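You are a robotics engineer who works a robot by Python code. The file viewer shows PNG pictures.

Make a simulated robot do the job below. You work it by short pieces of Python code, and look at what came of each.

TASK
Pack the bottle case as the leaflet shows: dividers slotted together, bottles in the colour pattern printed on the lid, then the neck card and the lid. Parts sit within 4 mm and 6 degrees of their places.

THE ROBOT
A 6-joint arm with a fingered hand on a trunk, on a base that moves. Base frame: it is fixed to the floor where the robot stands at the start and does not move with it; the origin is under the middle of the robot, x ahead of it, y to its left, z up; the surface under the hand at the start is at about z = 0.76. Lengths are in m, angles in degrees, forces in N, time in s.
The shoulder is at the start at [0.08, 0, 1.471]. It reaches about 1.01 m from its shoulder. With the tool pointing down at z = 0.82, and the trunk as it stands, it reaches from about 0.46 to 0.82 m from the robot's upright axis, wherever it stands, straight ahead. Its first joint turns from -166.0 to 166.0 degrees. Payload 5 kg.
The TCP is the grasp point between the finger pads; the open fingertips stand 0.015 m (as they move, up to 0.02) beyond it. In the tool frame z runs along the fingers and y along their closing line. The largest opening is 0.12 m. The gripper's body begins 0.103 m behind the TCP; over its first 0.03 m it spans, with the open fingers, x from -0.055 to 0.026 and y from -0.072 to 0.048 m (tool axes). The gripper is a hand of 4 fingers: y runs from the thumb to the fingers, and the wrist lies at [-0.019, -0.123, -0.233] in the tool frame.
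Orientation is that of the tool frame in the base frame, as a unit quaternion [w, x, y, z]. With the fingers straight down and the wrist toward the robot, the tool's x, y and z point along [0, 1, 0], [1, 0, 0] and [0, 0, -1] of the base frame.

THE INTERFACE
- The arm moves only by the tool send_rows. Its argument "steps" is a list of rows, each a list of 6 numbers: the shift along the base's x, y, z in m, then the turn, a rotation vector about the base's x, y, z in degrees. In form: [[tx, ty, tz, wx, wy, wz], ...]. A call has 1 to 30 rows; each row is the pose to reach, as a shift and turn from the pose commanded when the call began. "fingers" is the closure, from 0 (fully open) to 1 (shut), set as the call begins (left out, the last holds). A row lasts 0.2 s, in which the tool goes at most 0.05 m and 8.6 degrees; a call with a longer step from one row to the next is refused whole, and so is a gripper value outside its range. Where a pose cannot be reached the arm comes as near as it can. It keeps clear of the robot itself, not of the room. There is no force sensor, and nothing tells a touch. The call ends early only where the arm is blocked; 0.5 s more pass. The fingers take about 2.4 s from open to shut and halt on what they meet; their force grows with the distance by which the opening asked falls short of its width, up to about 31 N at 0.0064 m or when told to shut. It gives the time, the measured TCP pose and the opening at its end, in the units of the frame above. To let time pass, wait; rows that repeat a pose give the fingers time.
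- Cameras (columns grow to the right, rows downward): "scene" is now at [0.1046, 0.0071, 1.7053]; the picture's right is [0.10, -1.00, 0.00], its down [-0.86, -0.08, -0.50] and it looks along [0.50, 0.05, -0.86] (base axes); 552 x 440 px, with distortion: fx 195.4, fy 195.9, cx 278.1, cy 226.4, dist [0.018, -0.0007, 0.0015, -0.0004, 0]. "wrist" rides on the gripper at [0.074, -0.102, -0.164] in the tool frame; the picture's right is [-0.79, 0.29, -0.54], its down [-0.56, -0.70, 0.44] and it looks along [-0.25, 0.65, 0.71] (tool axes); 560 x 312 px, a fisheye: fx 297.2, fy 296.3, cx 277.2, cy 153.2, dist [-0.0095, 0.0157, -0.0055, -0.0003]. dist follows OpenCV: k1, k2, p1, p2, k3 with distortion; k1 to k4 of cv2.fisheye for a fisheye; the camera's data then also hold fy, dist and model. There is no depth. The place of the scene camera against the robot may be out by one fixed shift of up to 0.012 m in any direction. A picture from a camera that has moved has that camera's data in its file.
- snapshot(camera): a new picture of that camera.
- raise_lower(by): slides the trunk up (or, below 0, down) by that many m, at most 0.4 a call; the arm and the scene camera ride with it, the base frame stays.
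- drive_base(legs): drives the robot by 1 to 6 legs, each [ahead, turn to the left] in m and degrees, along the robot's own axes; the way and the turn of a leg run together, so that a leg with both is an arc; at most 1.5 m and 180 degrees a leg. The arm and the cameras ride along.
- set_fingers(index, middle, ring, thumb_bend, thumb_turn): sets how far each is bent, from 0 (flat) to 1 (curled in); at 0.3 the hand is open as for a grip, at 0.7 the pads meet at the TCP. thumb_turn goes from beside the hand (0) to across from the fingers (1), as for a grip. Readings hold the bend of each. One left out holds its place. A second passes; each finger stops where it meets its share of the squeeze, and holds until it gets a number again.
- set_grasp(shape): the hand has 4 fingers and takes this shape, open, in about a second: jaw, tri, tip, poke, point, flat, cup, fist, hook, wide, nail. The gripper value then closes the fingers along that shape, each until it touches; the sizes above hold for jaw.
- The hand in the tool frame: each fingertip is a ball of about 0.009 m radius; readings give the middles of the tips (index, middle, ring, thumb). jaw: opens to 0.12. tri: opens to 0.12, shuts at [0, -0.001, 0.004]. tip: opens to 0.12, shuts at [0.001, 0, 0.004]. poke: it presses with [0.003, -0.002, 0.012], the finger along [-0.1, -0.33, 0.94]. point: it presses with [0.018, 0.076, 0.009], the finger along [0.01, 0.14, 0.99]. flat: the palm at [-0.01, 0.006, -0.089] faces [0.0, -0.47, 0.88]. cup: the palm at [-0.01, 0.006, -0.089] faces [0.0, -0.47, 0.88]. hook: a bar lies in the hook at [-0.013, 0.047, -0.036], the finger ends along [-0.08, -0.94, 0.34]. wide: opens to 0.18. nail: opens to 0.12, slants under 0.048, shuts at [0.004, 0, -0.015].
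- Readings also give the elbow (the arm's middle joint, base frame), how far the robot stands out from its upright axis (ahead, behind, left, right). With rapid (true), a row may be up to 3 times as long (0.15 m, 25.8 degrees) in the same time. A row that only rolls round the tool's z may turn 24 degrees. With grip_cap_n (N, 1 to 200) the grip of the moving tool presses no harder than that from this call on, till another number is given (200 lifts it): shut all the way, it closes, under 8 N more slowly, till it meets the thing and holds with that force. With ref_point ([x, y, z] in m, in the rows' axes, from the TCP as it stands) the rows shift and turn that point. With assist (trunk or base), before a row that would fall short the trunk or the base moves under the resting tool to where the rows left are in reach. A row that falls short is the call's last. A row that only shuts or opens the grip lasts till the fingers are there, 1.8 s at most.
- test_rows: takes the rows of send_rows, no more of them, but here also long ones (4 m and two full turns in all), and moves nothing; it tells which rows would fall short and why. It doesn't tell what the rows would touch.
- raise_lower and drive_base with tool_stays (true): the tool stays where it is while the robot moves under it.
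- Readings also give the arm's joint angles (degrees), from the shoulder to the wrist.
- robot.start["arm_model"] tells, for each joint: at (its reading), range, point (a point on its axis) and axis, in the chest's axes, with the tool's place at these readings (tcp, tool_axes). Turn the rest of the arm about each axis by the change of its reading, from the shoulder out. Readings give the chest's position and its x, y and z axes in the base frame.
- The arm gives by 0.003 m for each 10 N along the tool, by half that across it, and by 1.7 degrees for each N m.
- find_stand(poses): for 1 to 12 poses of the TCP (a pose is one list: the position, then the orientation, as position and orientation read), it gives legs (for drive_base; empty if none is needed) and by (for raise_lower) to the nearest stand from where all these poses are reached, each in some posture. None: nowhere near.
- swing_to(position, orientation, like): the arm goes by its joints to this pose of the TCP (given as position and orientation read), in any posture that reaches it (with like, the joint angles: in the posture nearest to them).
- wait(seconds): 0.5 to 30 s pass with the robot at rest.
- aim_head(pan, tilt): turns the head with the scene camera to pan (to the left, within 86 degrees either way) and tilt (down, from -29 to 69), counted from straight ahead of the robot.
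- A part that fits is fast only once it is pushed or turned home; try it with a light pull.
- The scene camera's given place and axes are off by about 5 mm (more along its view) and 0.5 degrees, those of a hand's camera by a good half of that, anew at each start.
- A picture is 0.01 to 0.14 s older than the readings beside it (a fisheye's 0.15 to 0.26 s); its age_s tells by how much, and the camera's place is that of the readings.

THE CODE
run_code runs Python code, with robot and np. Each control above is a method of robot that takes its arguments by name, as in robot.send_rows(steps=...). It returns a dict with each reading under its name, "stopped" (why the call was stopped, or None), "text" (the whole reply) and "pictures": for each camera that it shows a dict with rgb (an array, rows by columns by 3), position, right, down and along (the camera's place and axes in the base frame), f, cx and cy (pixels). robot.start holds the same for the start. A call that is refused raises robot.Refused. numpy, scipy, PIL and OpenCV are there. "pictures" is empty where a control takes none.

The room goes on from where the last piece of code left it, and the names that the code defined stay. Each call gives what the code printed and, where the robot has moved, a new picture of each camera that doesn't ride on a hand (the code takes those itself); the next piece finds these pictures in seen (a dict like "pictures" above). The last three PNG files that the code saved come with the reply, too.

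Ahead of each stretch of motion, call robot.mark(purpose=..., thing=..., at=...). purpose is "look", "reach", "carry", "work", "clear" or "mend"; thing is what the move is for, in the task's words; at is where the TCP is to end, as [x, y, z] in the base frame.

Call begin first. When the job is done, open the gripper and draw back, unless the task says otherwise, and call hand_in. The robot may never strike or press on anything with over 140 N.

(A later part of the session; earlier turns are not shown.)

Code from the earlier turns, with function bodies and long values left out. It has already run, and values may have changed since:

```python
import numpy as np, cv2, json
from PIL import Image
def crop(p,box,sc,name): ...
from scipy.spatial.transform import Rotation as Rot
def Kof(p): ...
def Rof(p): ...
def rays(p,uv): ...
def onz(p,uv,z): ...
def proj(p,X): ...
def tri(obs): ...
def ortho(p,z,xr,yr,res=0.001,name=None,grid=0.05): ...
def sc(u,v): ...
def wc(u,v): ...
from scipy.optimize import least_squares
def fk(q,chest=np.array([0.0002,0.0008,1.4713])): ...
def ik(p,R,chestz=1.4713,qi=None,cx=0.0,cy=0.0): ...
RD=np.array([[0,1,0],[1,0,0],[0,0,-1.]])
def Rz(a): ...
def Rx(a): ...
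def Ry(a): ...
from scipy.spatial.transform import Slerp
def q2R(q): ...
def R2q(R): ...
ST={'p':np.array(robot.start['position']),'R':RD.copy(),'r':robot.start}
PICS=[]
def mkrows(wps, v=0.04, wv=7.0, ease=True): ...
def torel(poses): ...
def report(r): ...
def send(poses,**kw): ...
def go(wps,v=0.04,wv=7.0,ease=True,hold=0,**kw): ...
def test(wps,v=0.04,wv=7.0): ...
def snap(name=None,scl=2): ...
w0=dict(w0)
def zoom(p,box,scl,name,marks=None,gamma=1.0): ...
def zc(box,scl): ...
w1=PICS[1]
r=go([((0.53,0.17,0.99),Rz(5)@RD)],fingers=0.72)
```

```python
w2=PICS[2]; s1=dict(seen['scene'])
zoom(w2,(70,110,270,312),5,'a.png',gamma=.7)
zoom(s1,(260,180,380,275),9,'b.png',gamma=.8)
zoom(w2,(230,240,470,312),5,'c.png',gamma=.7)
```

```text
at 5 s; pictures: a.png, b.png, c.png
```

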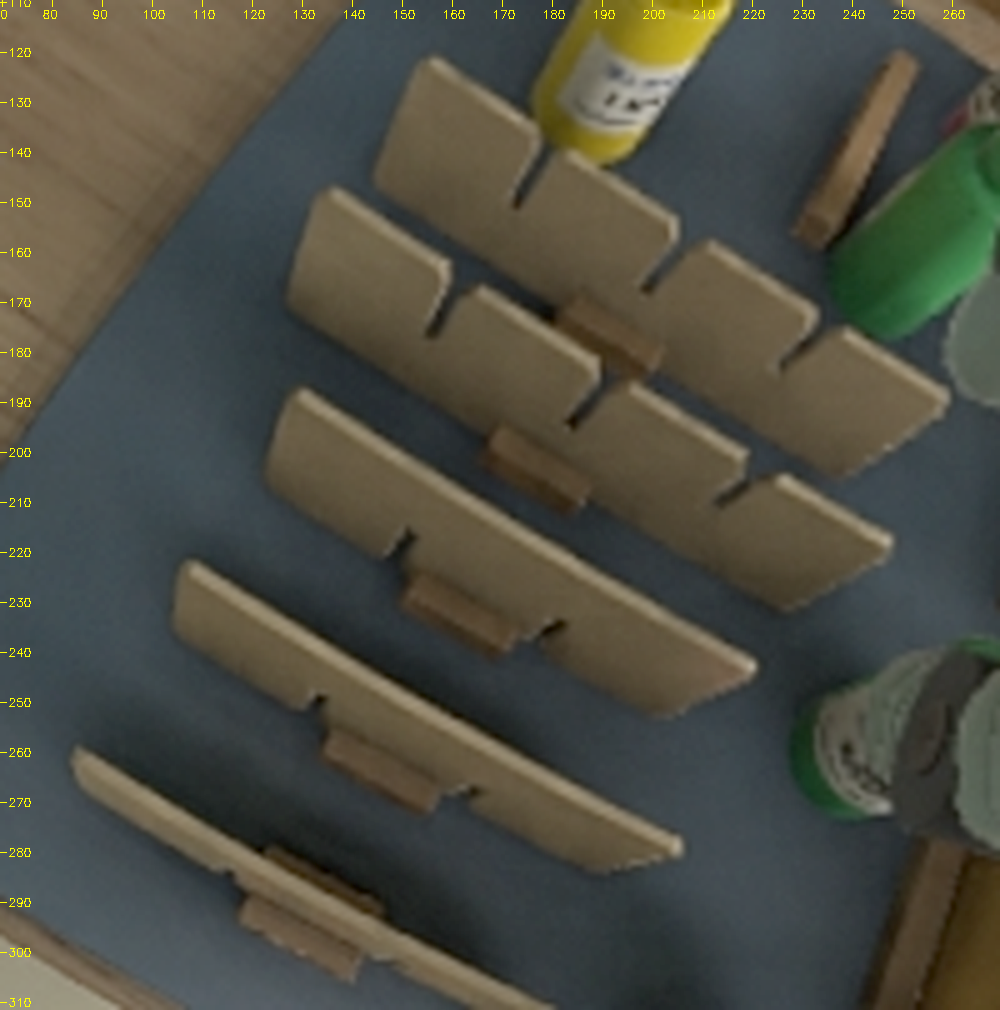

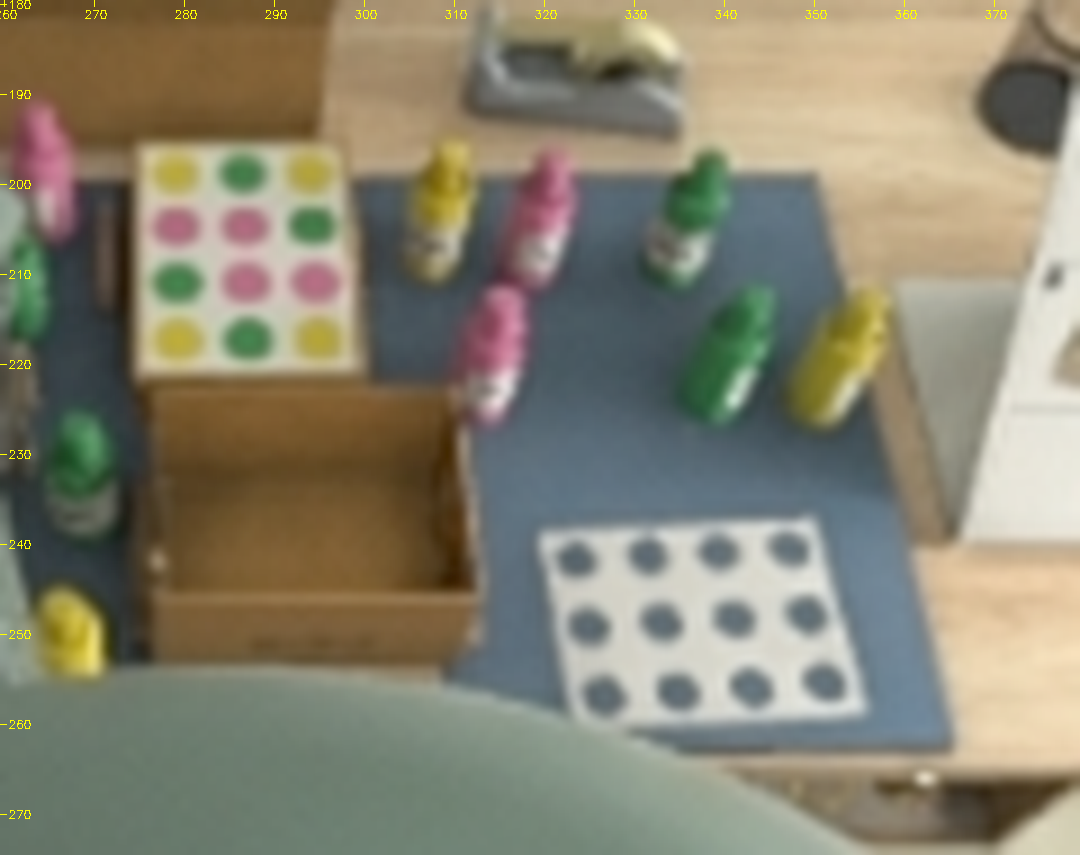

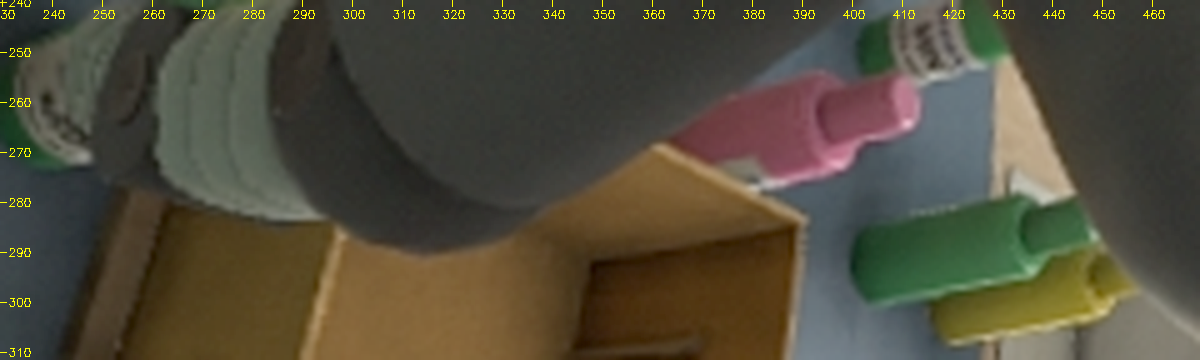

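```python
b1=zc((0,40),5); a2=zc((70,110),5); a1=zc((90,140),5); c2=zc((230,240),5)
OBS={
'A_s1':[(1,b1(355,207)),(2,a2(518,207))],'A_s2':[(1,b1(452,281)),(2,a2(647,292))],'A_s3':[(1,b1(558,350)),(2,a2(783,368))],
'A_tl':[(1,b1(280,77)),(2,a2(430,60))],'A_tr':[(1,b1(676,358)),(2,a2(948,398))],'A_br':[(1,b1(640,478)),(2,a2(842,477))],'A_bl':[(1,b1(272,222)),(2,a2(375,182))],
'B_s1':[(1,b1(253,302)),(2,a2(432,337))],'B_s2':[(1,b1(352,376)),(2,a2(571,427))],'B_s3':[(1,b1(463,462)),(2,a2(721,504))],
'B_tl':[(1,b1(172,168)),(2,a2(330,190))],'B_tr':[(1,b1(583,470)),(2,a2(892,541))],'B_bl':[(1,b1(177,305)),(2,a2(288,303))],
'C_tl':[(1,b1(100,308)),(2,a2(300,392))],'C_tr':[(1,b1(422,556)),(2,a2(756,665))],'C_br':[(1,b1(415,660)),(2,a2(662,718))],
'C_s1':[(1,b1(200,457)),(2,a2(410,532))],'C_s2':[(1,b1(303,535)),(2,a2(562,623))],
'D_tr':[(1,b1(314,692)),(2,a2(682,846))],'D_br':[(1,b1(327,792)),(2,a2(603,873))],
'case_fr':[(1,a1(940,420)),(2,c2(808,220))],'case_fr_floor':[(1,a1(778,497)),(2,c2(590,263))],
'case_fl':[(1,a1(388,82)),(0,wc(96,538))],
}
# lid dots by colour blobs
def blob(p,uv,rad=14,th=28):
    im=cv2.resize(p['rgb'],None,fx=4,fy=4,interpolation=cv2.INTER_CUBIC)
    lab=cv2.cvtColor(im,cv2.COLOR_RGB2LAB).astype(float)
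    u,v=int((uv[0]+.5)*4),int((uv[1]+.5)*4); c=lab[v-4:v+5,u-4:u+5].mean((0,1))
    d=np.linalg.norm(lab-c,axis=2); m=(d<th).astype(np.uint8)
    n,l=cv2.connectedComponents(m); ys,xs=np.nonzero(l==l[v,u])
    return ((xs.mean()+.5)/4-.5,(ys.mean()+.5)/4-.5),len(xs)/16
d0=[(257,303),(309,334),(363,363),(229,354),(284,384),(340,414),(199,408),(257,440),(317,470),(169,467),(230,499),(293,529)]
d1=[(442,187),(482,215),(521,242),(422,217),(464,246),(506,273),(400,251),(444,280),(489,310),(376,289),(423,319),(470,350)]
for i,(a,b) in enumerate(zip(d0,d1)):
    A,na=blob(w0,wc(*a),th=25);B,nb=blob(w1,wc(*b),th=25); print(round(na),round(nb),end='; ')
    OBS['dot%d'%i]=[(0,A),(1,B)]
print()
for k,o in OBS.items():
    X,e=tri([(PICS[i],uv) for i,uv in o]); print(k,X,e)
```

```text
380 179; 359 164; 374 170; 409 202; 413 197; 404 191; 462 242; 466 236; 456 228; 530 305; 513 284; 520 290; 
A_s1 [0.6272 0.2676 0.8133] [array([ 0.3, -0.5]), array([-0.4,  0.6])]
A_s2 [0.6327 0.2263 0.811 ] [array([ 0.4, -0.7]), array([-0.5,  0.7])]
A_s3 [0.6381 0.1844 0.8135] [array([ 0.6, -0.9]), array([-0.6,  1. ])]
A_tl [0.6269 0.3065 0.8411] [array([ 0.5, -0.8]), array([-0.6,  0.9])]
A_tr [0.644  0.1474 0.8424] [array([ 0.4, -0.7]), array([-0.4,  0.7])]
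A_br [0.6424 0.1467 0.7784] [array([ 0.5, -0.8]), array([-0.5,  0.9])]
A_bl [0.6246 0.3076 0.7746] [array([ 0.9, -1.3]), array([-1. ,  1.6])]
B_s1 [0.5814 0.263  0.8132] [array([ 0.5, -0.7]), array([-0.5,  0.8])]
B_s2 [0.5857 0.2216 0.8138] [array([ 0.3, -0.5]), array([-0.3,  0.6])]
B_s3 [0.5921 0.1787 0.8129] [array([ 1.1, -1.7]), array([-1.1,  1.9])]
B_tl [0.5814 0.3018 0.8398] [array([ 0.5, -0.8]), array([-0.6,  1. ])]
B_tr [0.5989 0.1424 0.8419] [array([ 0.5, -0.8]), array([-0.5,  0.9])]
B_bl [0.5779 0.3023 0.7775] [array([ 0.7, -1. ]), array([-0.7,  1.2])]
C_tl [0.5362 0.2754 0.8428] [array([ 0.7, -0.9]), array([-0.7,  1.1])]
C_tr [0.5507 0.1568 0.8412] [array([ 0.6, -0.8]), array([-0.6,  0.9])]
C_br [0.5475 0.1569 0.7808] [array([ 0.4, -0.6]), array([-0.4,  0.7])]
C_s1 [0.539  0.2383 0.8068] [array([ 0.6, -0.8]), array([-0.6,  1. ])]
C_s2 [0.5423 0.1961 0.8117] [array([ 0.5, -0.7]), array([-0.5,  0.8])]
D_tr [0.5044 0.1517 0.8429] [array([ 0.3, -0.4]), array([-0.3,  0.5])]
D_br [0.5016 0.1501 0.7816] [array([ 0.7, -1. ]), array([-0.7,  1.2])]
case_fr [ 0.6235 -0.1002  0.8731] [array([ 0.6, -1. ]), array([-0.5,  0.9])]
case_fr_floor [ 0.6233 -0.1007  0.7778] [array([ 0.4, -0.6]), array([-0.3,  0.6])]
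case_fl [0.6033 0.0657 0.8718] [array([0.7, 0.8]), array([-1. , -0.9])]
dot0 [0.7888 0.0724 0.8299] [array([-0.5, -0.6]), array([0.4, 0.5])]
dot1 [0.7934 0.031  0.8301] [array([-0.5, -0.6]), array([0.4, 0.5])]
dot2 [ 0.7977 -0.0103  0.8302] [array([-0.6, -0.5]), array([0.4, 0.4])]
dot3 [0.7475 0.0678 0.8298] [array([-0.6, -0.6]), array([0.4, 0.5])]
dot4 [0.7519 0.0263 0.8304] [array([-0.6, -0.6]), array([0.4, 0.5])]
dot5 [ 0.7565 -0.0151  0.8305] [array([-0.6, -0.5]), array([0.4, 0.4])]
dot6 [0.7059 0.0631 0.8299] [array([-0.6, -0.7]), array([0.4, 0.6])]
dot7 [0.7104 0.0216 0.83  ] [array([-0.6, -0.6]), array([0.5, 0.5])]
dot8 [ 0.715  -0.0198  0.8301] [array([-0.7, -0.5]), array([0.5, 0.5])]
dot9 [0.6643 0.0583 0.8303] [array([-0.7, -0.7]), array([0.5, 0.6])]
dot10 [0.6689 0.0169 0.8305] [array([-0.7, -0.6]), array([0.5, 0.6])]
dot11 [ 0.6737 -0.0245  0.8306] [array([-0.7, -0.6]), array([0.6, 0.5])]
at 5 s; pictures: none, as the robot has not moved
```

```python
for p in PICS:
    print(p['tR'].T@(p['position']-p['tp']), np.degrees(Rot.from_matrix(p['tR'].T@Rof(p)).as_rotvec()), p['cR'].T@(p['position']-p['cp']), np.degrees(Rot.from_matrix(p['cR'].T@Rof(p)).as_rotvec()))
def adj(p,he,dp=np.zeros(6)):
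    q=dict(p); R=Rof(p); 
    R2=Rot.from_rotvec(dp[3:]).as_matrix()@R@Rot.from_rotvec(he[3:]).as_matrix()
    q['position']=p['position']+R@he[:3]+dp[:3]; q['right'],q['down'],q['along']=R2.T
    return q
def BA(OBS,he0=np.zeros(6),sp=0.0003,sr=0.04,extra=None,verbose=True):
    keys=list(OBS); ids=sorted({i for k in keys for i,_ in OBS[k]})
    X0=np.array([tri([(PICS[i],uv) for i,uv in OBS[k]])[0] for k in keys])
    by={i:([n for n,k in enumerate(keys) for j,uv in OBS[k] if j==i],np.array([uv for k in keys for j,uv in OBS[k] if j==i]),np.array([0.15 if k.startswith('dot') else 0.5 for k in keys for j,uv in OBS[k] if j==i])) for i in ids}
    def f(x):
        he=x[:6];D=x[6:6+6*len(ids)].reshape(-1,6);X=x[6+6*len(ids):].reshape(-1,3)
        r=[he[:3]/0.003,he[3:]/np.radians(.35),(D[:,:3]/sp).ravel(),(D[:,3:]/np.radians(sr)).ravel()]
        for n,i in enumerate(ids):
            a,uv,sg=by[i]; r.append(((proj(adj(PICS[i],he,D[n]),X[a])-uv)/sg[:,None]).ravel())
        if extra: r.append(extra(dict(zip(keys,X))))
        return np.concatenate(r)
    r=least_squares(f,np.r_[he0,np.zeros(6*len(ids)),X0.ravel()],loss='soft_l1',x_scale=0.001)
    x=r.x;X=dict(zip(keys,x[6+6*len(ids):].reshape(-1,3)));D=dict(zip(ids,x[6:6+6*len(ids)].reshape(-1,6)))
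    if verbose:
        print('he',x[:3]*1000,np.degrees(x[3:6]),'cost',r.cost)
        for i in ids: print(i,D[i][:3]*1000,np.degrees(D[i][3:]))
    return x[:6],D,X
def ex(X):
    z=np.array([X['dot%d'%i][2] for i in range(12)]); return (z-z.mean())/0.0002
HE,DD,XX=BA(OBS,extra=ex)
for k,v in XX.items(): print(k,v)
```

```text
[ 0.0731 -0.1044 -0.1627] [-34.8163  47.8915 140.4712] [ 0.0731 -0.1044 -0.1627] [-34.8163  47.8915 140.4712]
[ 0.0753 -0.1023 -0.1631] [-34.8928  48.0834 140.5526] [ 0.0746 -0.1037 -0.161 ] [-35.2095  48.3291 140.6357]
[ 0.0747 -0.1007 -0.1647] [-34.8329  48.2055 140.472 ] [ 0.0733 -0.1018 -0.1641] [-34.8644  48.1995 140.5224]
he [-0.1103  0.119  -0.1358] [-0.2783  0.1536  0.6056] cost 11.99347505039001
0 [0.0034 0.0252 0.017 ] [ 0.0043 -0.0003 -0.0143]
1 [ 0.0573 -0.0176  0.027 ] [-0.0018 -0.0132  0.0048]
2 [-0.0609 -0.0076 -0.0443] [-0.0022  0.0134  0.0035]
A_s1 [0.6288 0.2667 0.8132]
A_s2 [0.6338 0.2253 0.8108]
A_s3 [0.6387 0.1832 0.8133]
A_tl [0.6291 0.3057 0.8409]
A_tr [0.6441 0.1461 0.8421]
A_br [0.6425 0.1456 0.7782]
A_bl [0.6266 0.3068 0.7754]
B_s1 [0.5828 0.2625 0.8133]
B_s2 [0.5866 0.2211 0.8138]
B_s3 [0.5921 0.178  0.814 ]
B_tl [0.5833 0.3014 0.8399]
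B_tr [0.5988 0.1415 0.8417]
B_bl [0.5798 0.3022 0.7776]
C_tl [0.5377 0.2754 0.8431]
C_tr [0.5508 0.1565 0.8412]
C_br [0.5475 0.157  0.7808]
C_s1 [0.54   0.2383 0.8071]
C_s2 [0.5427 0.1961 0.8119]
D_tr [0.5044 0.1521 0.8428]
D_br [0.5016 0.1506 0.7817]
case_fr [ 0.6204 -0.1012  0.8725]
case_fr_floor [ 0.6204 -0.1015  0.777 ]
case_fl [0.6037 0.0659 0.8721]
dot0 [0.7891 0.0706 0.8305]
dot1 [0.7933 0.0292 0.8305]
dot2 [ 0.7971 -0.0121  0.8304]
dot3 [0.7477 0.0664 0.8305]
dot4 [0.7519 0.025  0.8305]
dot5 [ 0.756  -0.0165  0.8305]
dot6 [0.7062 0.0622 0.8305]
dot7 [0.7102 0.0207 0.8304]
dot8 [ 0.7143 -0.0206  0.8304]
dot9 [0.6647 0.0579 0.8305]
dot10 [0.6688 0.0165 0.8305]
dot11 [ 0.6731 -0.0249  0.8304]
at 5 s; pictures: none, as the robot has not moved
```

```python
def cal(p): return adj(p,HE)
def toolcam(p):
    # camera in the tool frame (nominal mount + calibrated rotation)
    q=dict(p); q['position']=CAMP; q['right'],q['down'],q['along']=(CAMR@Rot.from_rotvec(HE[3:]).as_matrix()).T; return q
CAMP=np.array([0.074,-0.102,-0.164]); CAMR=Rot.from_rotvec(np.radians([-34.85,48.1,140.5])).as_matrix()
tc=toolcam(w2)
mk=[t for t in w2['tips']]
zoom(tc,(220,70,380,312),4.5,'a.png',marks=mk,gamma=.6)
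def planeimg(p,o,e1,e2,r1,r2,res,name,grid=0.01,gamma=.6):
    a=np.arange(r1[0],r1[1],res);b=np.arange(r2[0],r2[1],res);A,B=np.meshgrid(a,b)
    P=np.array(o)+A.reshape(-1,1)*np.array(e1)+B.reshape(-1,1)*np.array(e2)
    uv=proj(p,P).astype(np.float32).reshape(A.shape+(2,))
    im=cv2.remap(p['rgb'],uv[...,0],uv[...,1],cv2.INTER_CUBIC); im=(255*(im/255.)**gamma).astype(np.uint8)
    ov=im.copy()
    for x in np.arange(np.ceil(r1[0]/grid-1e-6)*grid,r1[1],grid):
        c=int(round((x-r1[0])/res)); cv2.line(ov,(c,0),(c,im.shape[0]),(255,255,255),1)
    for y in np.arange(np.ceil(r2[0]/grid-1e-6)*grid,r2[1],grid):
        c=int(round((y-r2[0])/res)); cv2.line(ov,(0,c),(im.shape[1],c),(255,255,255),1)
    im=cv2.addWeighted(im,.8,ov,.2,0)
    for x in np.arange(np.ceil(r1[0]/grid-1e-6)*grid,r1[1],grid):
        cv2.putText(im,'%d'%round(x*1000),(int(round((x-r1[0])/res))+1,12),0,.38,(255,255,0),1)
    for y in np.arange(np.ceil(r2[0]/grid-1e-6)*grid,r2[1],grid):
        cv2.putText(im,'%d'%round(y*1000),(1,int(round((y-r2[0])/res))-1),0,.38,(255,255,0),1)
    if name: Image.fromarray(im).save(name)
    return im
planeimg(tc,(0.011,0,0),(0,1,0),(0,0,1),(-.09,.1),(-.13,.03),.0002,'b.png');
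planeimg(toolcam(w1),(0.011,0,0),(0,1,0),(0,0,1),(-.09,.1),(-.13,.03),.0002,'c.png');
```

```text
at 5 s; pictures: a.png, b.png, c.png
```

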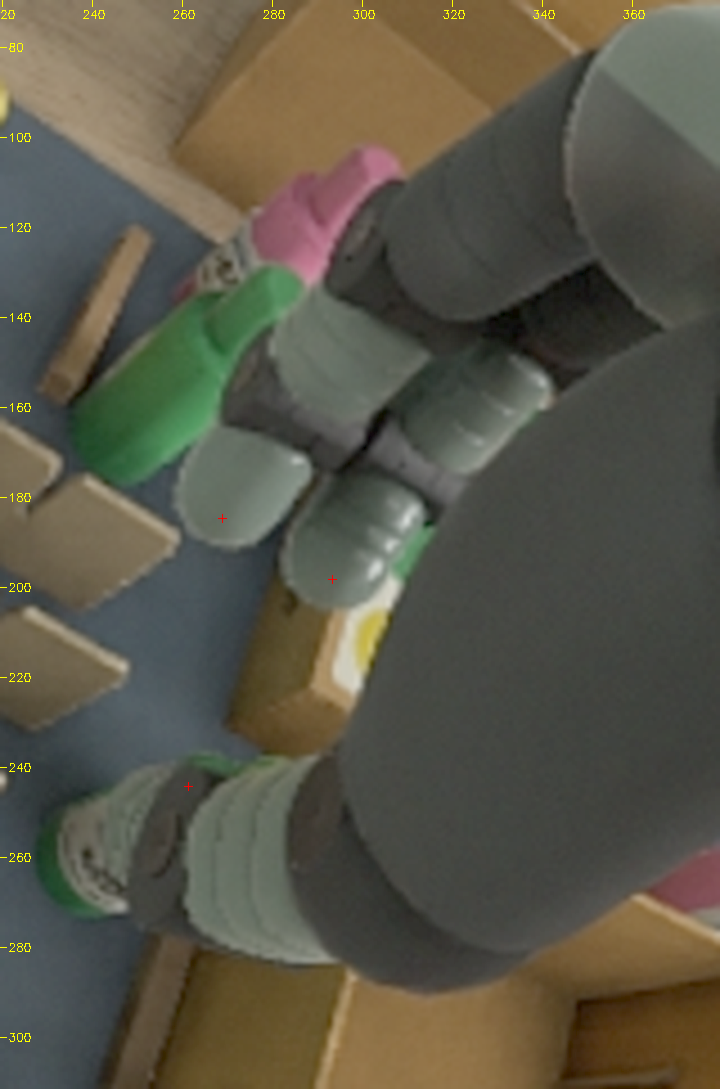

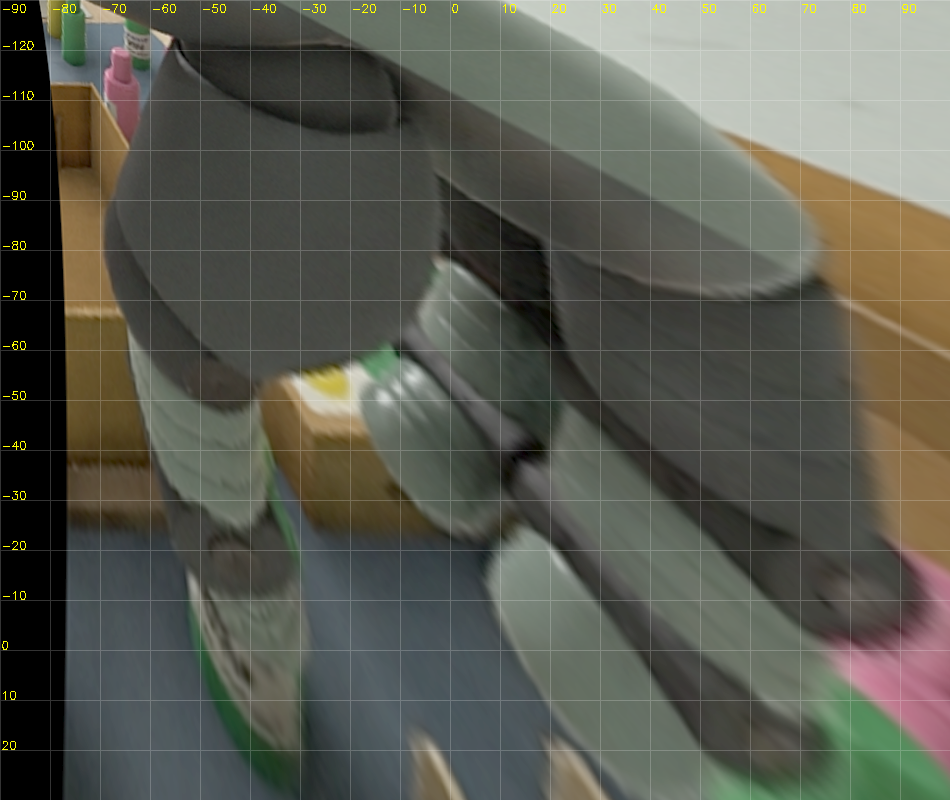

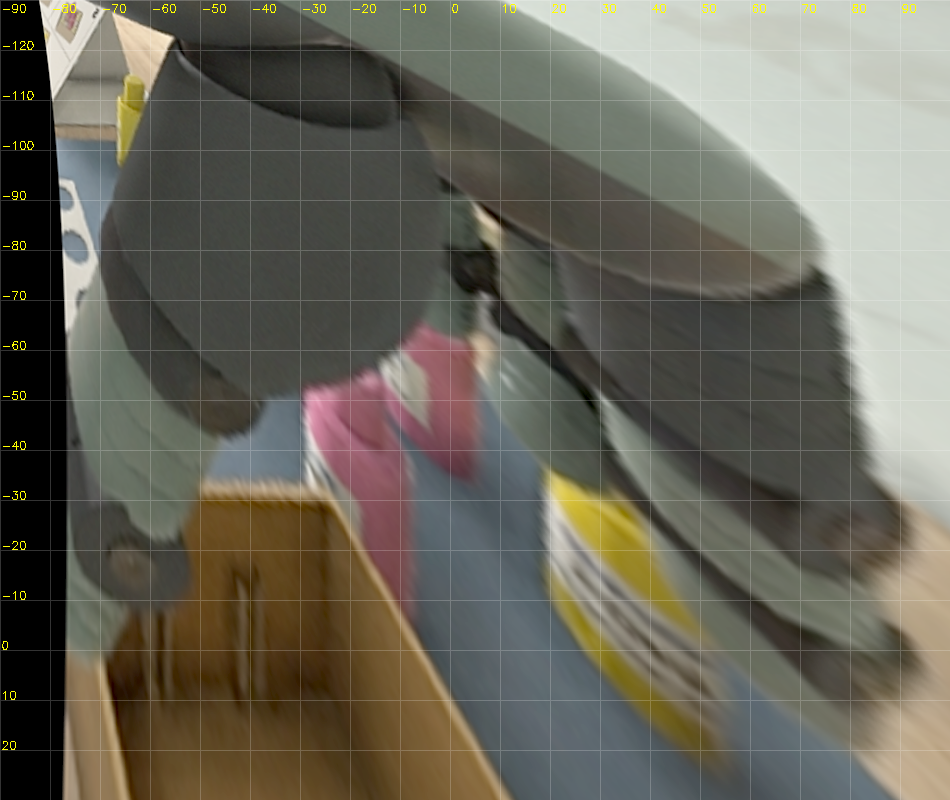

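```python
C=[cal(p) for p in PICS]
def w2c(u,v): return wc(u,v)
B={'P1':[(2,(421,101))],'Y1':[(1,(203,53)),(2,(429,181))],'P2':[(0,(158,193)),(1,(386,88)),(2,(606,214))],'G1':[(0,(62,270)),(1,(319,123)),(2,(563,268))],
'G2':[(0,(8,548)),(1,(255,302))],'Y2':[(1,(141,447))],'Y3':[(0,(487,429))],'P3':[(0,(565,474))],'P4':[(2,(822,521))],'Y4':[(1,(788,514))]}
for k,o in B.items():
    if len(o)>1: print(k,tri([(C[i],wc(*uv)) for i,uv in o]))
    print(k,[onz(C[i],wc(*uv),0.892)[0] for i,uv in o])
sb=zc((260,180),9)
for k,uv in {'Y3':(455,153),'P3':(556,162),'G3':(712,160),'P4':(505,297),'G4':(760,296),'Y4':(872,298),'G2':(78,428),'Y2':(62,605),'P2':(40,115)}.items(): print(k,onz(s1,sb(*uv),0.892)[0])
print(onz(s1,[sb(176,174),sb(310,174),sb(179,341),sb(318,341)],0.8305))
```

```text
P1 [array([0.7428, 0.3153, 0.892 ])]
Y1 (array([0.6891, 0.2711, 0.8878]), [array([ 0.3, -0.5]), array([-0.3,  0.5])])
Y1 [array([0.6843, 0.2673, 0.892 ]), array([0.686 , 0.2707, 0.892 ])]
P2 (array([0.7844, 0.1571, 0.8843]), [array([ 0.4, -0.6]), array([-0.3, -0.5]), array([-0.1,  1. ])])
P2 [array([0.7791, 0.1532, 0.892 ]), array([0.7747, 0.1531, 0.892 ]), array([0.7761, 0.1599, 0.892 ])]
G1 (array([0.7067, 0.1662, 0.8855]), [array([ 0.6, -0.4]), array([-0.7, -0.4]), array([0.3, 0.6])])
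G1 [array([0.7039, 0.1631, 0.892 ]), array([0.701 , 0.1622, 0.892 ]), array([0.7004, 0.1686, 0.892 ])]
G2 (array([0.5711, 0.1033, 0.879 ]), [array([-1.7, -1.6]), array([1.2, 1.6])])
G2 [array([0.5724, 0.097 , 0.892 ]), array([0.5653, 0.1027, 0.892 ])]
Y2 [array([0.463 , 0.0991, 0.892 ])]
Y3 [array([ 0.772 , -0.0932,  0.892 ])]
P3 [array([ 0.7725, -0.1525,  0.892 ])]
P4 [array([ 0.6665, -0.1188,  0.892 ])]
Y4 [array([ 0.6814, -0.3197,  0.892 ])]
Y3 [ 0.7755 -0.0981  0.892 ]
P3 [ 0.7744 -0.157   0.892 ]
G3 [ 0.7845 -0.2478  0.892 ]
P4 [ 0.6758 -0.1273  0.892 ]
G4 [ 0.6901 -0.2687  0.892 ]
Y4 [ 0.6947 -0.3305  0.892 ]
G2 [0.5691 0.0999 0.892 ]
Y2 [0.4661 0.0954 0.892 ]
P2 [0.7806 0.1485 0.892 ]
[[ 0.7927  0.068   0.8305]
 [ 0.8007 -0.0157  0.8305]
 [ 0.6689  0.0546  0.8305]
 [ 0.6768 -0.0273  0.8305]]
at 5 s; pictures: none, as the robot has not moved
```

```python
YAW=5.7; U=Rz(YAW)[:,0]; V=Rz(YAW)[:,1]; Z=np.array([0,0,1.]); RM=Rz(YAW)@RD
Ac=np.array([0.6350,0.2255,0.0])
g=Ac-0.021*V+0.001*U
robot.mark(purpose='reach',thing='long divider',at=list(g+Z*0.838))
r=go([(g+Z*0.93-0.02*U,RM),(g+Z*0.872,RM)],v=0.035,fingers=0.8)
print(r['fingertips'])
p=snap('a.png')
print(p['cR'].T@(p['position']-p['cp']), np.degrees(Rot.from_matrix(p['cR'].T@Rof(p)).as_rotvec()))
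```

```text
t 6.3 p [0.6378 0.2025 0.8711] err mm [-0.3 -2.2 -0.9] deg [ 0.08 -0.08 -0.02] open 0.0243 stopped None
[[0.0105, 0.0214, 0.0046], [-0.0107, 0.0214, 0.0048], [-0.0333, -0.0081, -0.0656], [-0.0001, -0.0224, 0.0027]]
pic 3
[ 0.0722 -0.1021 -0.1623] [-34.8401  48.2635 140.5041]
at 6 s; pictures: scene, a.png
```

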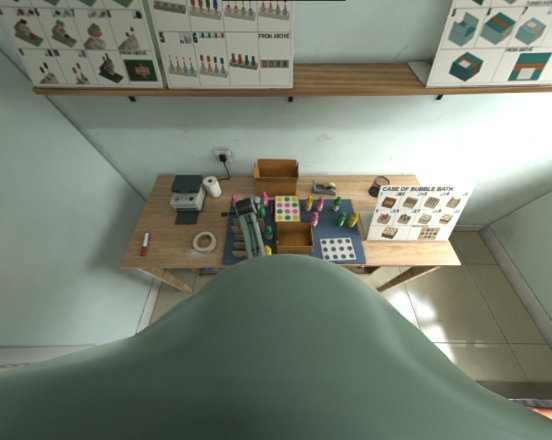

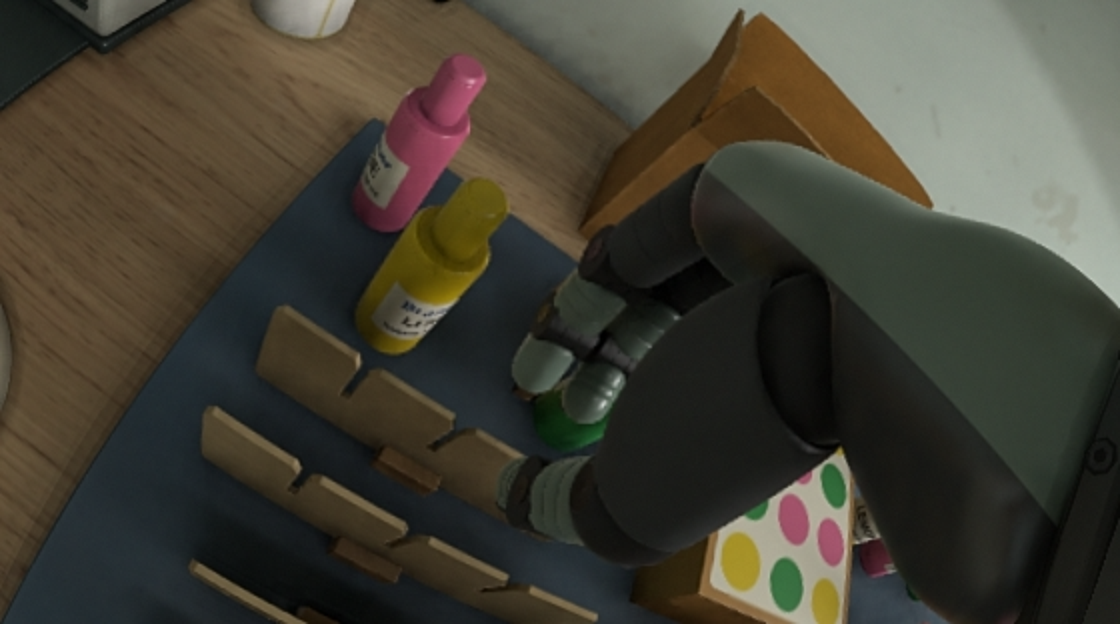

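```python
from scipy.ndimage import map_coordinates
def sample_edge(p,uv,nrm,tan,srch=2.5,mode='mag'):
    t=np.arange(-srch-1,srch+1.01,0.25); im=p['rgb'].astype(float)
    pts=uv[:,None,None,:]+t[None,:,None,None]*nrm[:,None,None,:]+np.array([-1,0,1.])[None,None,:,None]*tan[:,None,None,:]
    prof=np.stack([map_coordinates(im[...,c],[pts[...,1],pts[...,0]],order=1,mode='nearest').mean(2) for c in range(3)],-1)
    g=prof[:,4:]-prof[:,:-4]; tt=t[2:-2]
    if isinstance(mode,str): gm=np.linalg.norm(g,axis=2)
    else: gm=np.maximum(g@np.array(mode,float),0)
    gw=gm*np.exp(-.5*(tt/(srch*1.0))**2)
    k=gw.argmax(1); out=np.zeros(len(uv)); st=np.zeros(len(uv))
    for i in range(len(uv)):
        j=k[i]
        while 0<j<len(tt)-1 and gm[i,j+1]>gm[i,j]: j+=1
        while 0<j<len(tt)-1 and gm[i,j-1]>gm[i,j]: j-=1
        a,b=max(j-3,0),min(j+4,len(tt)); wv=np.maximum(gm[i,a:b]-.6*gm[i,j],0)
        out[i]=(wv*tt[a:b]).sum()/max(wv.sum(),1e-9); st[i]=gm[i,j]*(0<j<len(tt)-1)
    ok=(uv[:,0]>2)&(uv[:,0]<p['rgb'].shape[1]-3)&(uv[:,1]>2)&(uv[:,1]<p['rgb'].shape[0]-3)
    return uv+out[:,None]*nrm,st*ok
def efit(model,x0,sig,iters=(3,2,1.5,1.2),minst=5,sigpx=0.5,verbose=True):
    # model(x)-> list of (cam, pts3d(N,3), mode); normal = left of the direction of travel in the picture
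    x0=np.array(x0,float); sig=np.array(sig,float); x=x0.copy()
    for s_ in iters:
        M=[]
        for cam,P,mode in model(x):
            uv=proj(cam,P); tan=np.gradient(uv,axis=0); tan/=np.linalg.norm(tan,axis=1,keepdims=True)+1e-12; nrm=np.c_[tan[:,1],-tan[:,0]]
            m,st=sample_edge(cam,uv,nrm,tan,s_,mode); ok=st>minst
            if 'mask' in cam: ok&=map_coordinates(cam['mask'],[uv[:,1],uv[:,0]],order=0,mode='nearest')==0
            M.append((m,nrm,ok))
        def f(z):
            xx=x0+z*sig
            return np.concatenate([(((proj(cam,P)-m)*n).sum(1)/sigpx)[ok] for (cam,P,_),(m,n,ok) in zip(model(xx),M)]+[z])
        r=least_squares(f,(x-x0)/sig,loss='soft_l1',diff_step=None); x=x0+r.x*sig
    res=[(((proj(cam,P)-m)*n).sum(1))[ok] for (cam,P,_),(m,n,ok) in zip(model(x),M)]
    sd=np.sqrt(np.diag(np.linalg.inv(r.jac.T@r.jac)))*sig
    if verbose: print('rms px %.2f n %d'%(np.sqrt(np.mean(np.concatenate(res)**2)),len(np.concatenate(res))))
    return x,sd,res
def seg(a,b,n=6): return np.linspace(np.array(a,float),np.array(b,float),n)
def drawmodel(cam,curves,box,scl,name,gamma=.7):
    zoom(cam,box,scl,name,gamma=gamma); a=np.array(Image.open(name))
    for P in curves:
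        uv=(proj(cam,P)-np.array(box[:2])+.5)*scl
        for q in uv: cv2.circle(a,(int(q[0]*16),int(q[1]*16)),20,(255,0,0),-1,cv2.LINE_AA,4)
    Image.fromarray(a).save(name)
w3=PICS[3]
zoom(w3,(85,140,305,312),5,'a.png',gamma=.6)
c3=cal(w3)
planeimg(c3,Ac-0.0015*U+Z*0.775,-V,-Z,(-.095,.04),(-.08,.01),.00015,'b.png');
planeimg(cal(w1),Ac-0.0015*U+Z*0.775,-V,-Z,(-.095,.095),(-.08,.01),.00017,'c.png');
```

```text
at 6 s; pictures: a.png, b.png, c.png
```

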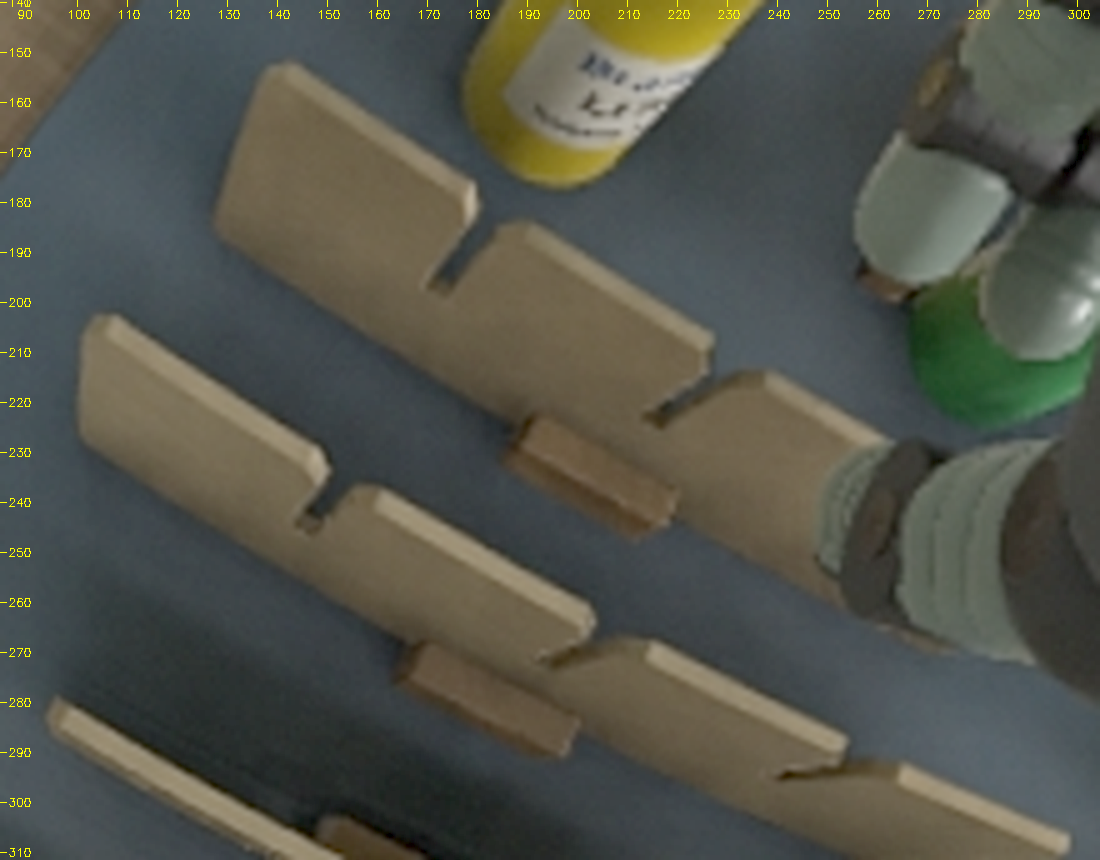

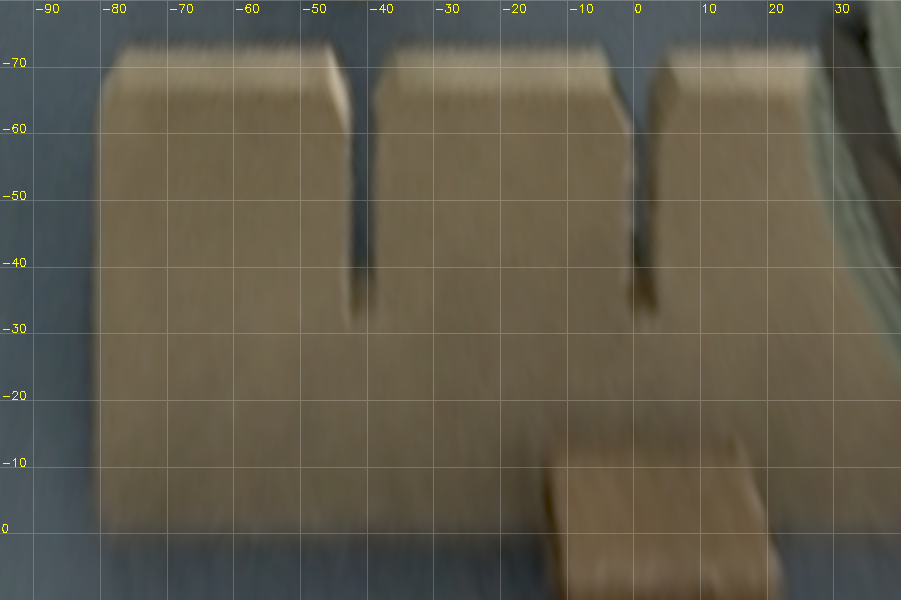

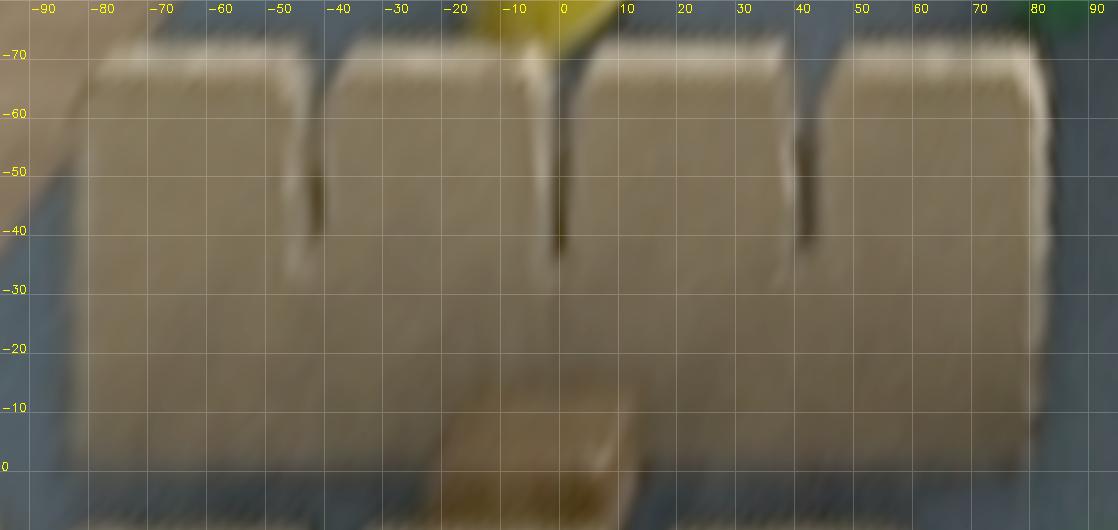

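```python
PITCH=0.0417
def handmask(p,extra=4):
    m=np.zeros(p['rgb'].shape[:2],np.uint8)
    poly=np.array([(246,232),(256,226),(290,226),(298,205),(282,205),(254,200),(254,175),(290,112),(345,80),(360,68),(560,130),(560,312),(246,312)])
    poly=np.array([(244,232),(256,224),(290,224),(298,212),(282,212),(254,200),(254,175),(290,112),(345,80),(360,68),(560,130),(560,312),(440,312),(420,232),(345,288),(300,290),(244,280)])
    cv2.fillPoly(m,[poly],1); return cv2.dilate(m,np.ones((extra,extra),np.uint8))
def div_edges(cam,R,t,kind,L,H,T,foot=True,pitch=None,slots=False,bottom=True):
    pitch=pitch or PITCH
    # R columns: a (length), b (normal), c (up); t: bottom centre
    c=R.T@(cam['position']-t); f=np.sign(c[1]); E=[]
    def add(p0,p1,n=5): E.append((cam,seg(p0,p1,n)@R.T+t,'mag'))
    if kind=='long':
        cuts=[-L/2+.006,-pitch-.007,-pitch+.007,-.007,.007,pitch-.007,pitch+.007,L/2-.006]
        tops=[(cuts[i],cuts[i+1]) for i in range(0,8,2)]; bots=[(-L/2+.006,-.026),(.026,L/2-.006)] if foot else [(-L/2+.006,0),(0.005,L/2-.006)]
    else:
        tops=[(-L/2+.006,-.02),(-.015,.015),(.02,L/2-.006)]; bots=[(-L/2+.006,-pitch/2-.009),(pitch/2+.009,L/2-.006)]
    for a,b in tops:
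        add((a,-f*T/2,H),(b,-f*T/2,H)); add((a,f*T/2,H),(b,f*T/2,H))
    if abs(c[1])>0.04 and bottom:
        for a,b in bots: add((a,f*T/2,0),(b,f*T/2,0),6)
    if abs(c[1])>0.04:
      for sg in (1,-1):
        b=-f*T/2 if sg*c[0]>L/2 else f*T/2
        add((sg*L/2,b,0.012 if bottom else 0.03),(sg*L/2,b,H-.012),8)
    return E
def Rdiv(yaw,lean=0,roll=0):
    R=Rz(yaw)@np.array([[0,-1,0],[1,0,0],[0,0,1.]])  # a=V, b=-U
    return R@Rx(lean)@Ry(roll)
cams=[dict(cal(PICS[i])) for i in (1,2,3)]
for c_ in cams: c_['mask']=handmask(c_)
cams[0]['mask'][:]=0
cv2.circle(cams[0]['mask'],(122,170),22,1,-1)
x0=[0.6350,0.2250,0.5888,0.2207,0.5427,0.217,0.4967,0.2125,0.4505,0.208, 0.1625,0.121,0.066,0.003,0.775,5.7]+[0]*5+[0]*9+[0]*3
sg=[.003]*10+[.002,.002,.002,.0005,.003,.5]+[1]*5+[.0005]*9+[.2]*3
def model(x):
    E=[]
    for n,c_ in enumerate(cams):
        c2_=adj(c_,np.r_[0,0,0,np.radians(x[30:33])],np.r_[x[21+3*n:24+3*n],0,0,0])
        for k in range(5):
            if n==2 and k>2: continue
            E+=div_edges(c2_,Rdiv(x[15],x[16+k]),np.array([x[2*k],x[2*k+1],x[14]]),'long' if k<2 else 'short',x[10] if k<2 else x[11],x[12],x[13])
    return E
x,sd,res=efit(model,x0,sg,iters=(2,1.5,1.2))
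print(x[:10].reshape(5,2),x[10:16],x[16:21],x[21:30]*1000,x[30:]); print(sd)
E=model(x)
for n,(box,nm) in enumerate([((0,40,160,260),'a.png'),((70,110,270,312),'b.png'),((85,140,305,312),'c.png')]):
    es=[e for e in E if e[0]['rgb'] is cams[n]['rgb']]
    drawmodel(es[0][0],[e[1] for e in es],box,4.5,nm)
```

```text
rms px 0.17 n 644
[[0.6344 0.2249]
 [0.5886 0.2203]
 [0.5427 0.2159]
 [0.4969 0.2112]
 [0.4508 0.2078]] [0.1637 0.1215 0.0667 0.0032 0.7768 5.5917] [-0.3402 -0.3715 -0.1887 -0.1707  0.0209] [-0.0736 -0.0693  0.1521  0.0912 -0.4007 -1.4047 -0.0074  1.2104  0.3423] [-0.1089  0.0258 -0.003 ]
[0.0009 0.0009 0.0008 0.0009 0.0008 0.0008 0.0008 0.0008 0.0008 0.001  0.0005 0.0004 0.0007 0.0001 0.0012 0.1436 0.3034 0.2222 0.2479 0.2143 0.2847
 0.0004 0.0005 0.0005 0.0004 0.0005 0.0006 0.0004 0.0007 0.0006 0.1408 0.1073 0.1132]
at 6 s; pictures: a.png, b.png, c.png
```

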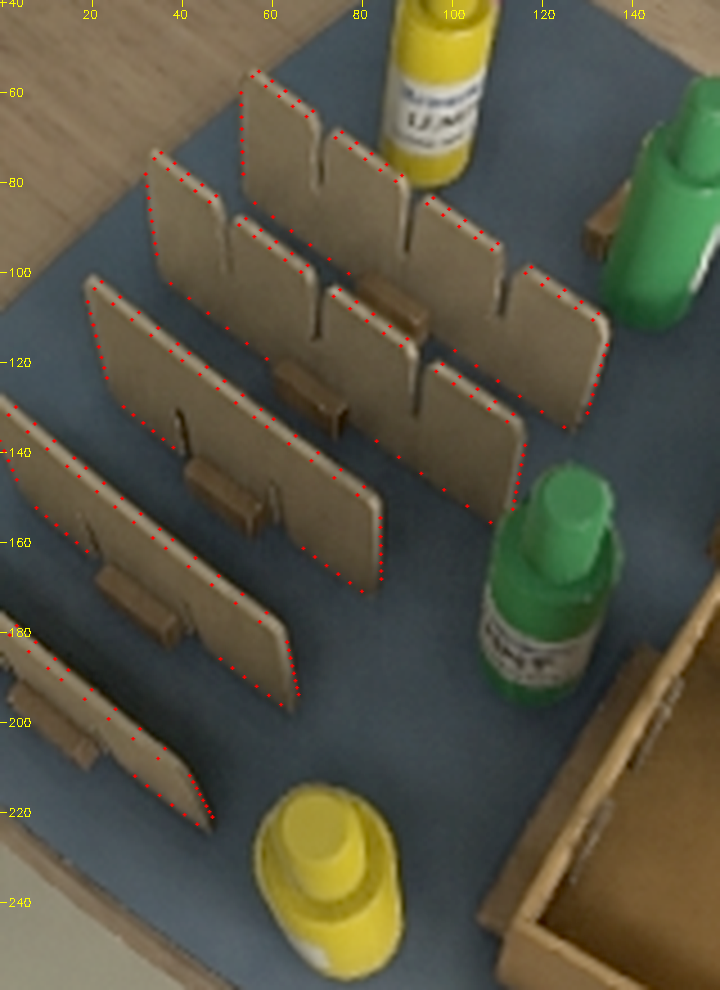

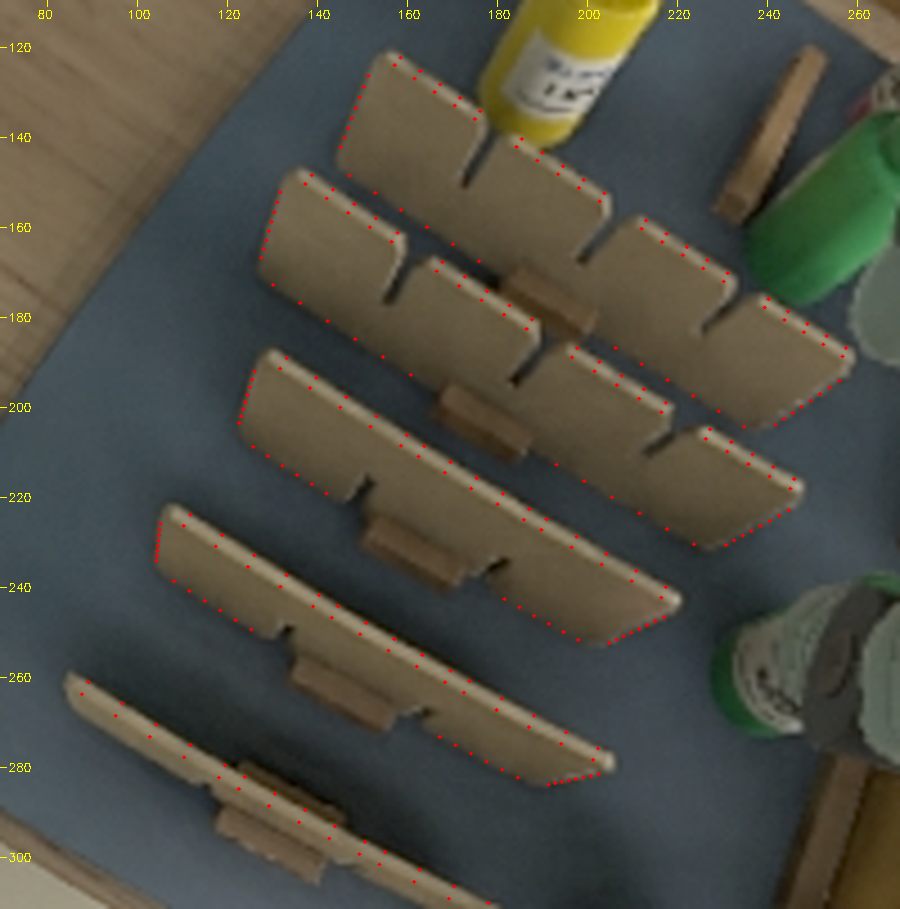

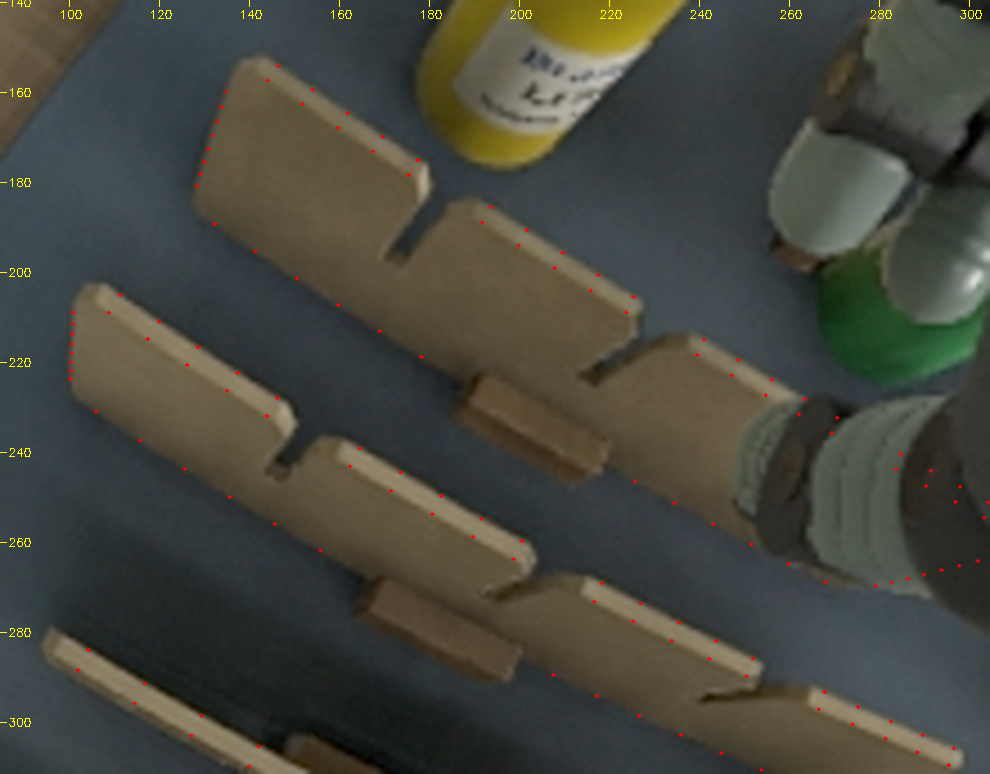

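```python
DIV=x[:10].reshape(5,2).copy(); LL,LS,HD,TD,ZT=0.1635,0.1215,0.0667,0.0032,0.7768
HE[3:]+=np.radians(x[30:33])*0.5
def case_edges(cam,cx,cy,yaw,a,b,t,zr,zf,which):
    # a: inner half size along U, b: inner half size along V
    R=Rz(yaw);o=np.array([cx,cy,0]);E=[]
    def add(p0,p1,n=10): E.append((cam,seg(p0,p1,n)@R.T+o,'mag'))
    m=.006
    D={'far_in':((a,-b+m,zr),(a,b-m,zr)),'far_out':((a+t,-b+m,zr),(a+t,b-m,zr)),'near_in':((-a,-b+m,zr),(-a,b-m,zr)),'near_out':((-a-t,-b+m,zr),(-a-t,b-m,zr)),
       'left_in':((-a+m,b,zr),(a-m,b,zr)),'left_out':((-a+m,b+t,zr),(a-m,b+t,zr)),'right_in':((-a+m,-b,zr),(a-m,-b,zr)),'right_out':((-a+m,-b-t,zr),(a-m,-b-t,zr)),
       'v_fr':((a,-b,zf+.01),(a,-b,zr-.01)),'v_fl':((a,b,zf+.01),(a,b,zr-.01)),'v_nl_out':((-a-t,b+t,zf+.02),(-a-t,b+t,zr-.01))}
    for k in which: add(*D[k],n=16)
    return E
cs=[dict(cal(PICS[i])) for i in (0,1,2)]
m=np.zeros((312,560),np.uint8); cv2.fillPoly(m,[np.array([(218,312),(220,296),(243,270),(262,262),(290,225),(560,200),(560,312)])],1); cs[1]['mask']=m; cs[2]['mask']=handmask(cs[2])
def model(x):
    E=[]
    for n,wh in enumerate([['far_in','far_out','left_in','left_out'],['far_in','far_out','near_in','near_out','left_out','right_in','right_out','v_fr'],['far_in','far_out','right_in','right_out','left_in','v_fr']]):
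        E+=case_edges(adj(cs[n],np.zeros(6),np.r_[x[8+3*n:11+3*n],0,0,0]),*x[:8],wh)
    return E
x,sd,res=efit(model,[0.547,-0.024,5.65,0.0615,0.0825,0.003,0.873,0.779]+[0]*9,[.004,.004,.4,.002,.002,.0005,.003,.003]+[.0007]*9,iters=(3,2,1.5,1.2))
print(x[:8],x[8:]*1000,sd[:8]); CASE=x[:8].copy()
E=model(x)
for n,(box,nm) in enumerate([((20,250,180,312),'a.png'),((90,140,300,312),'b.png'),((230,240,470,312),'c.png')]):
    es=[e for e in E if e[0]['rgb'] is cs[n]['rgb']]
    drawmodel(es[0][0],[e[1] for e in es],box,4.5,nm)
```

```text
rms px 0.61 n 164
[ 0.5499 -0.0231  5.639   0.0617  0.0834  0.0006  0.8708  0.779 ] [-0.4269 -0.6181 -0.0797 -0.0793  0.3948 -0.1827  0.4387  0.0934  0.4068] [0.0006 0.0007 0.1171 0.0003 0.0004 0.0002 0.0012 0.003 ]
at 6 s; pictures: a.png, b.png, c.png
```

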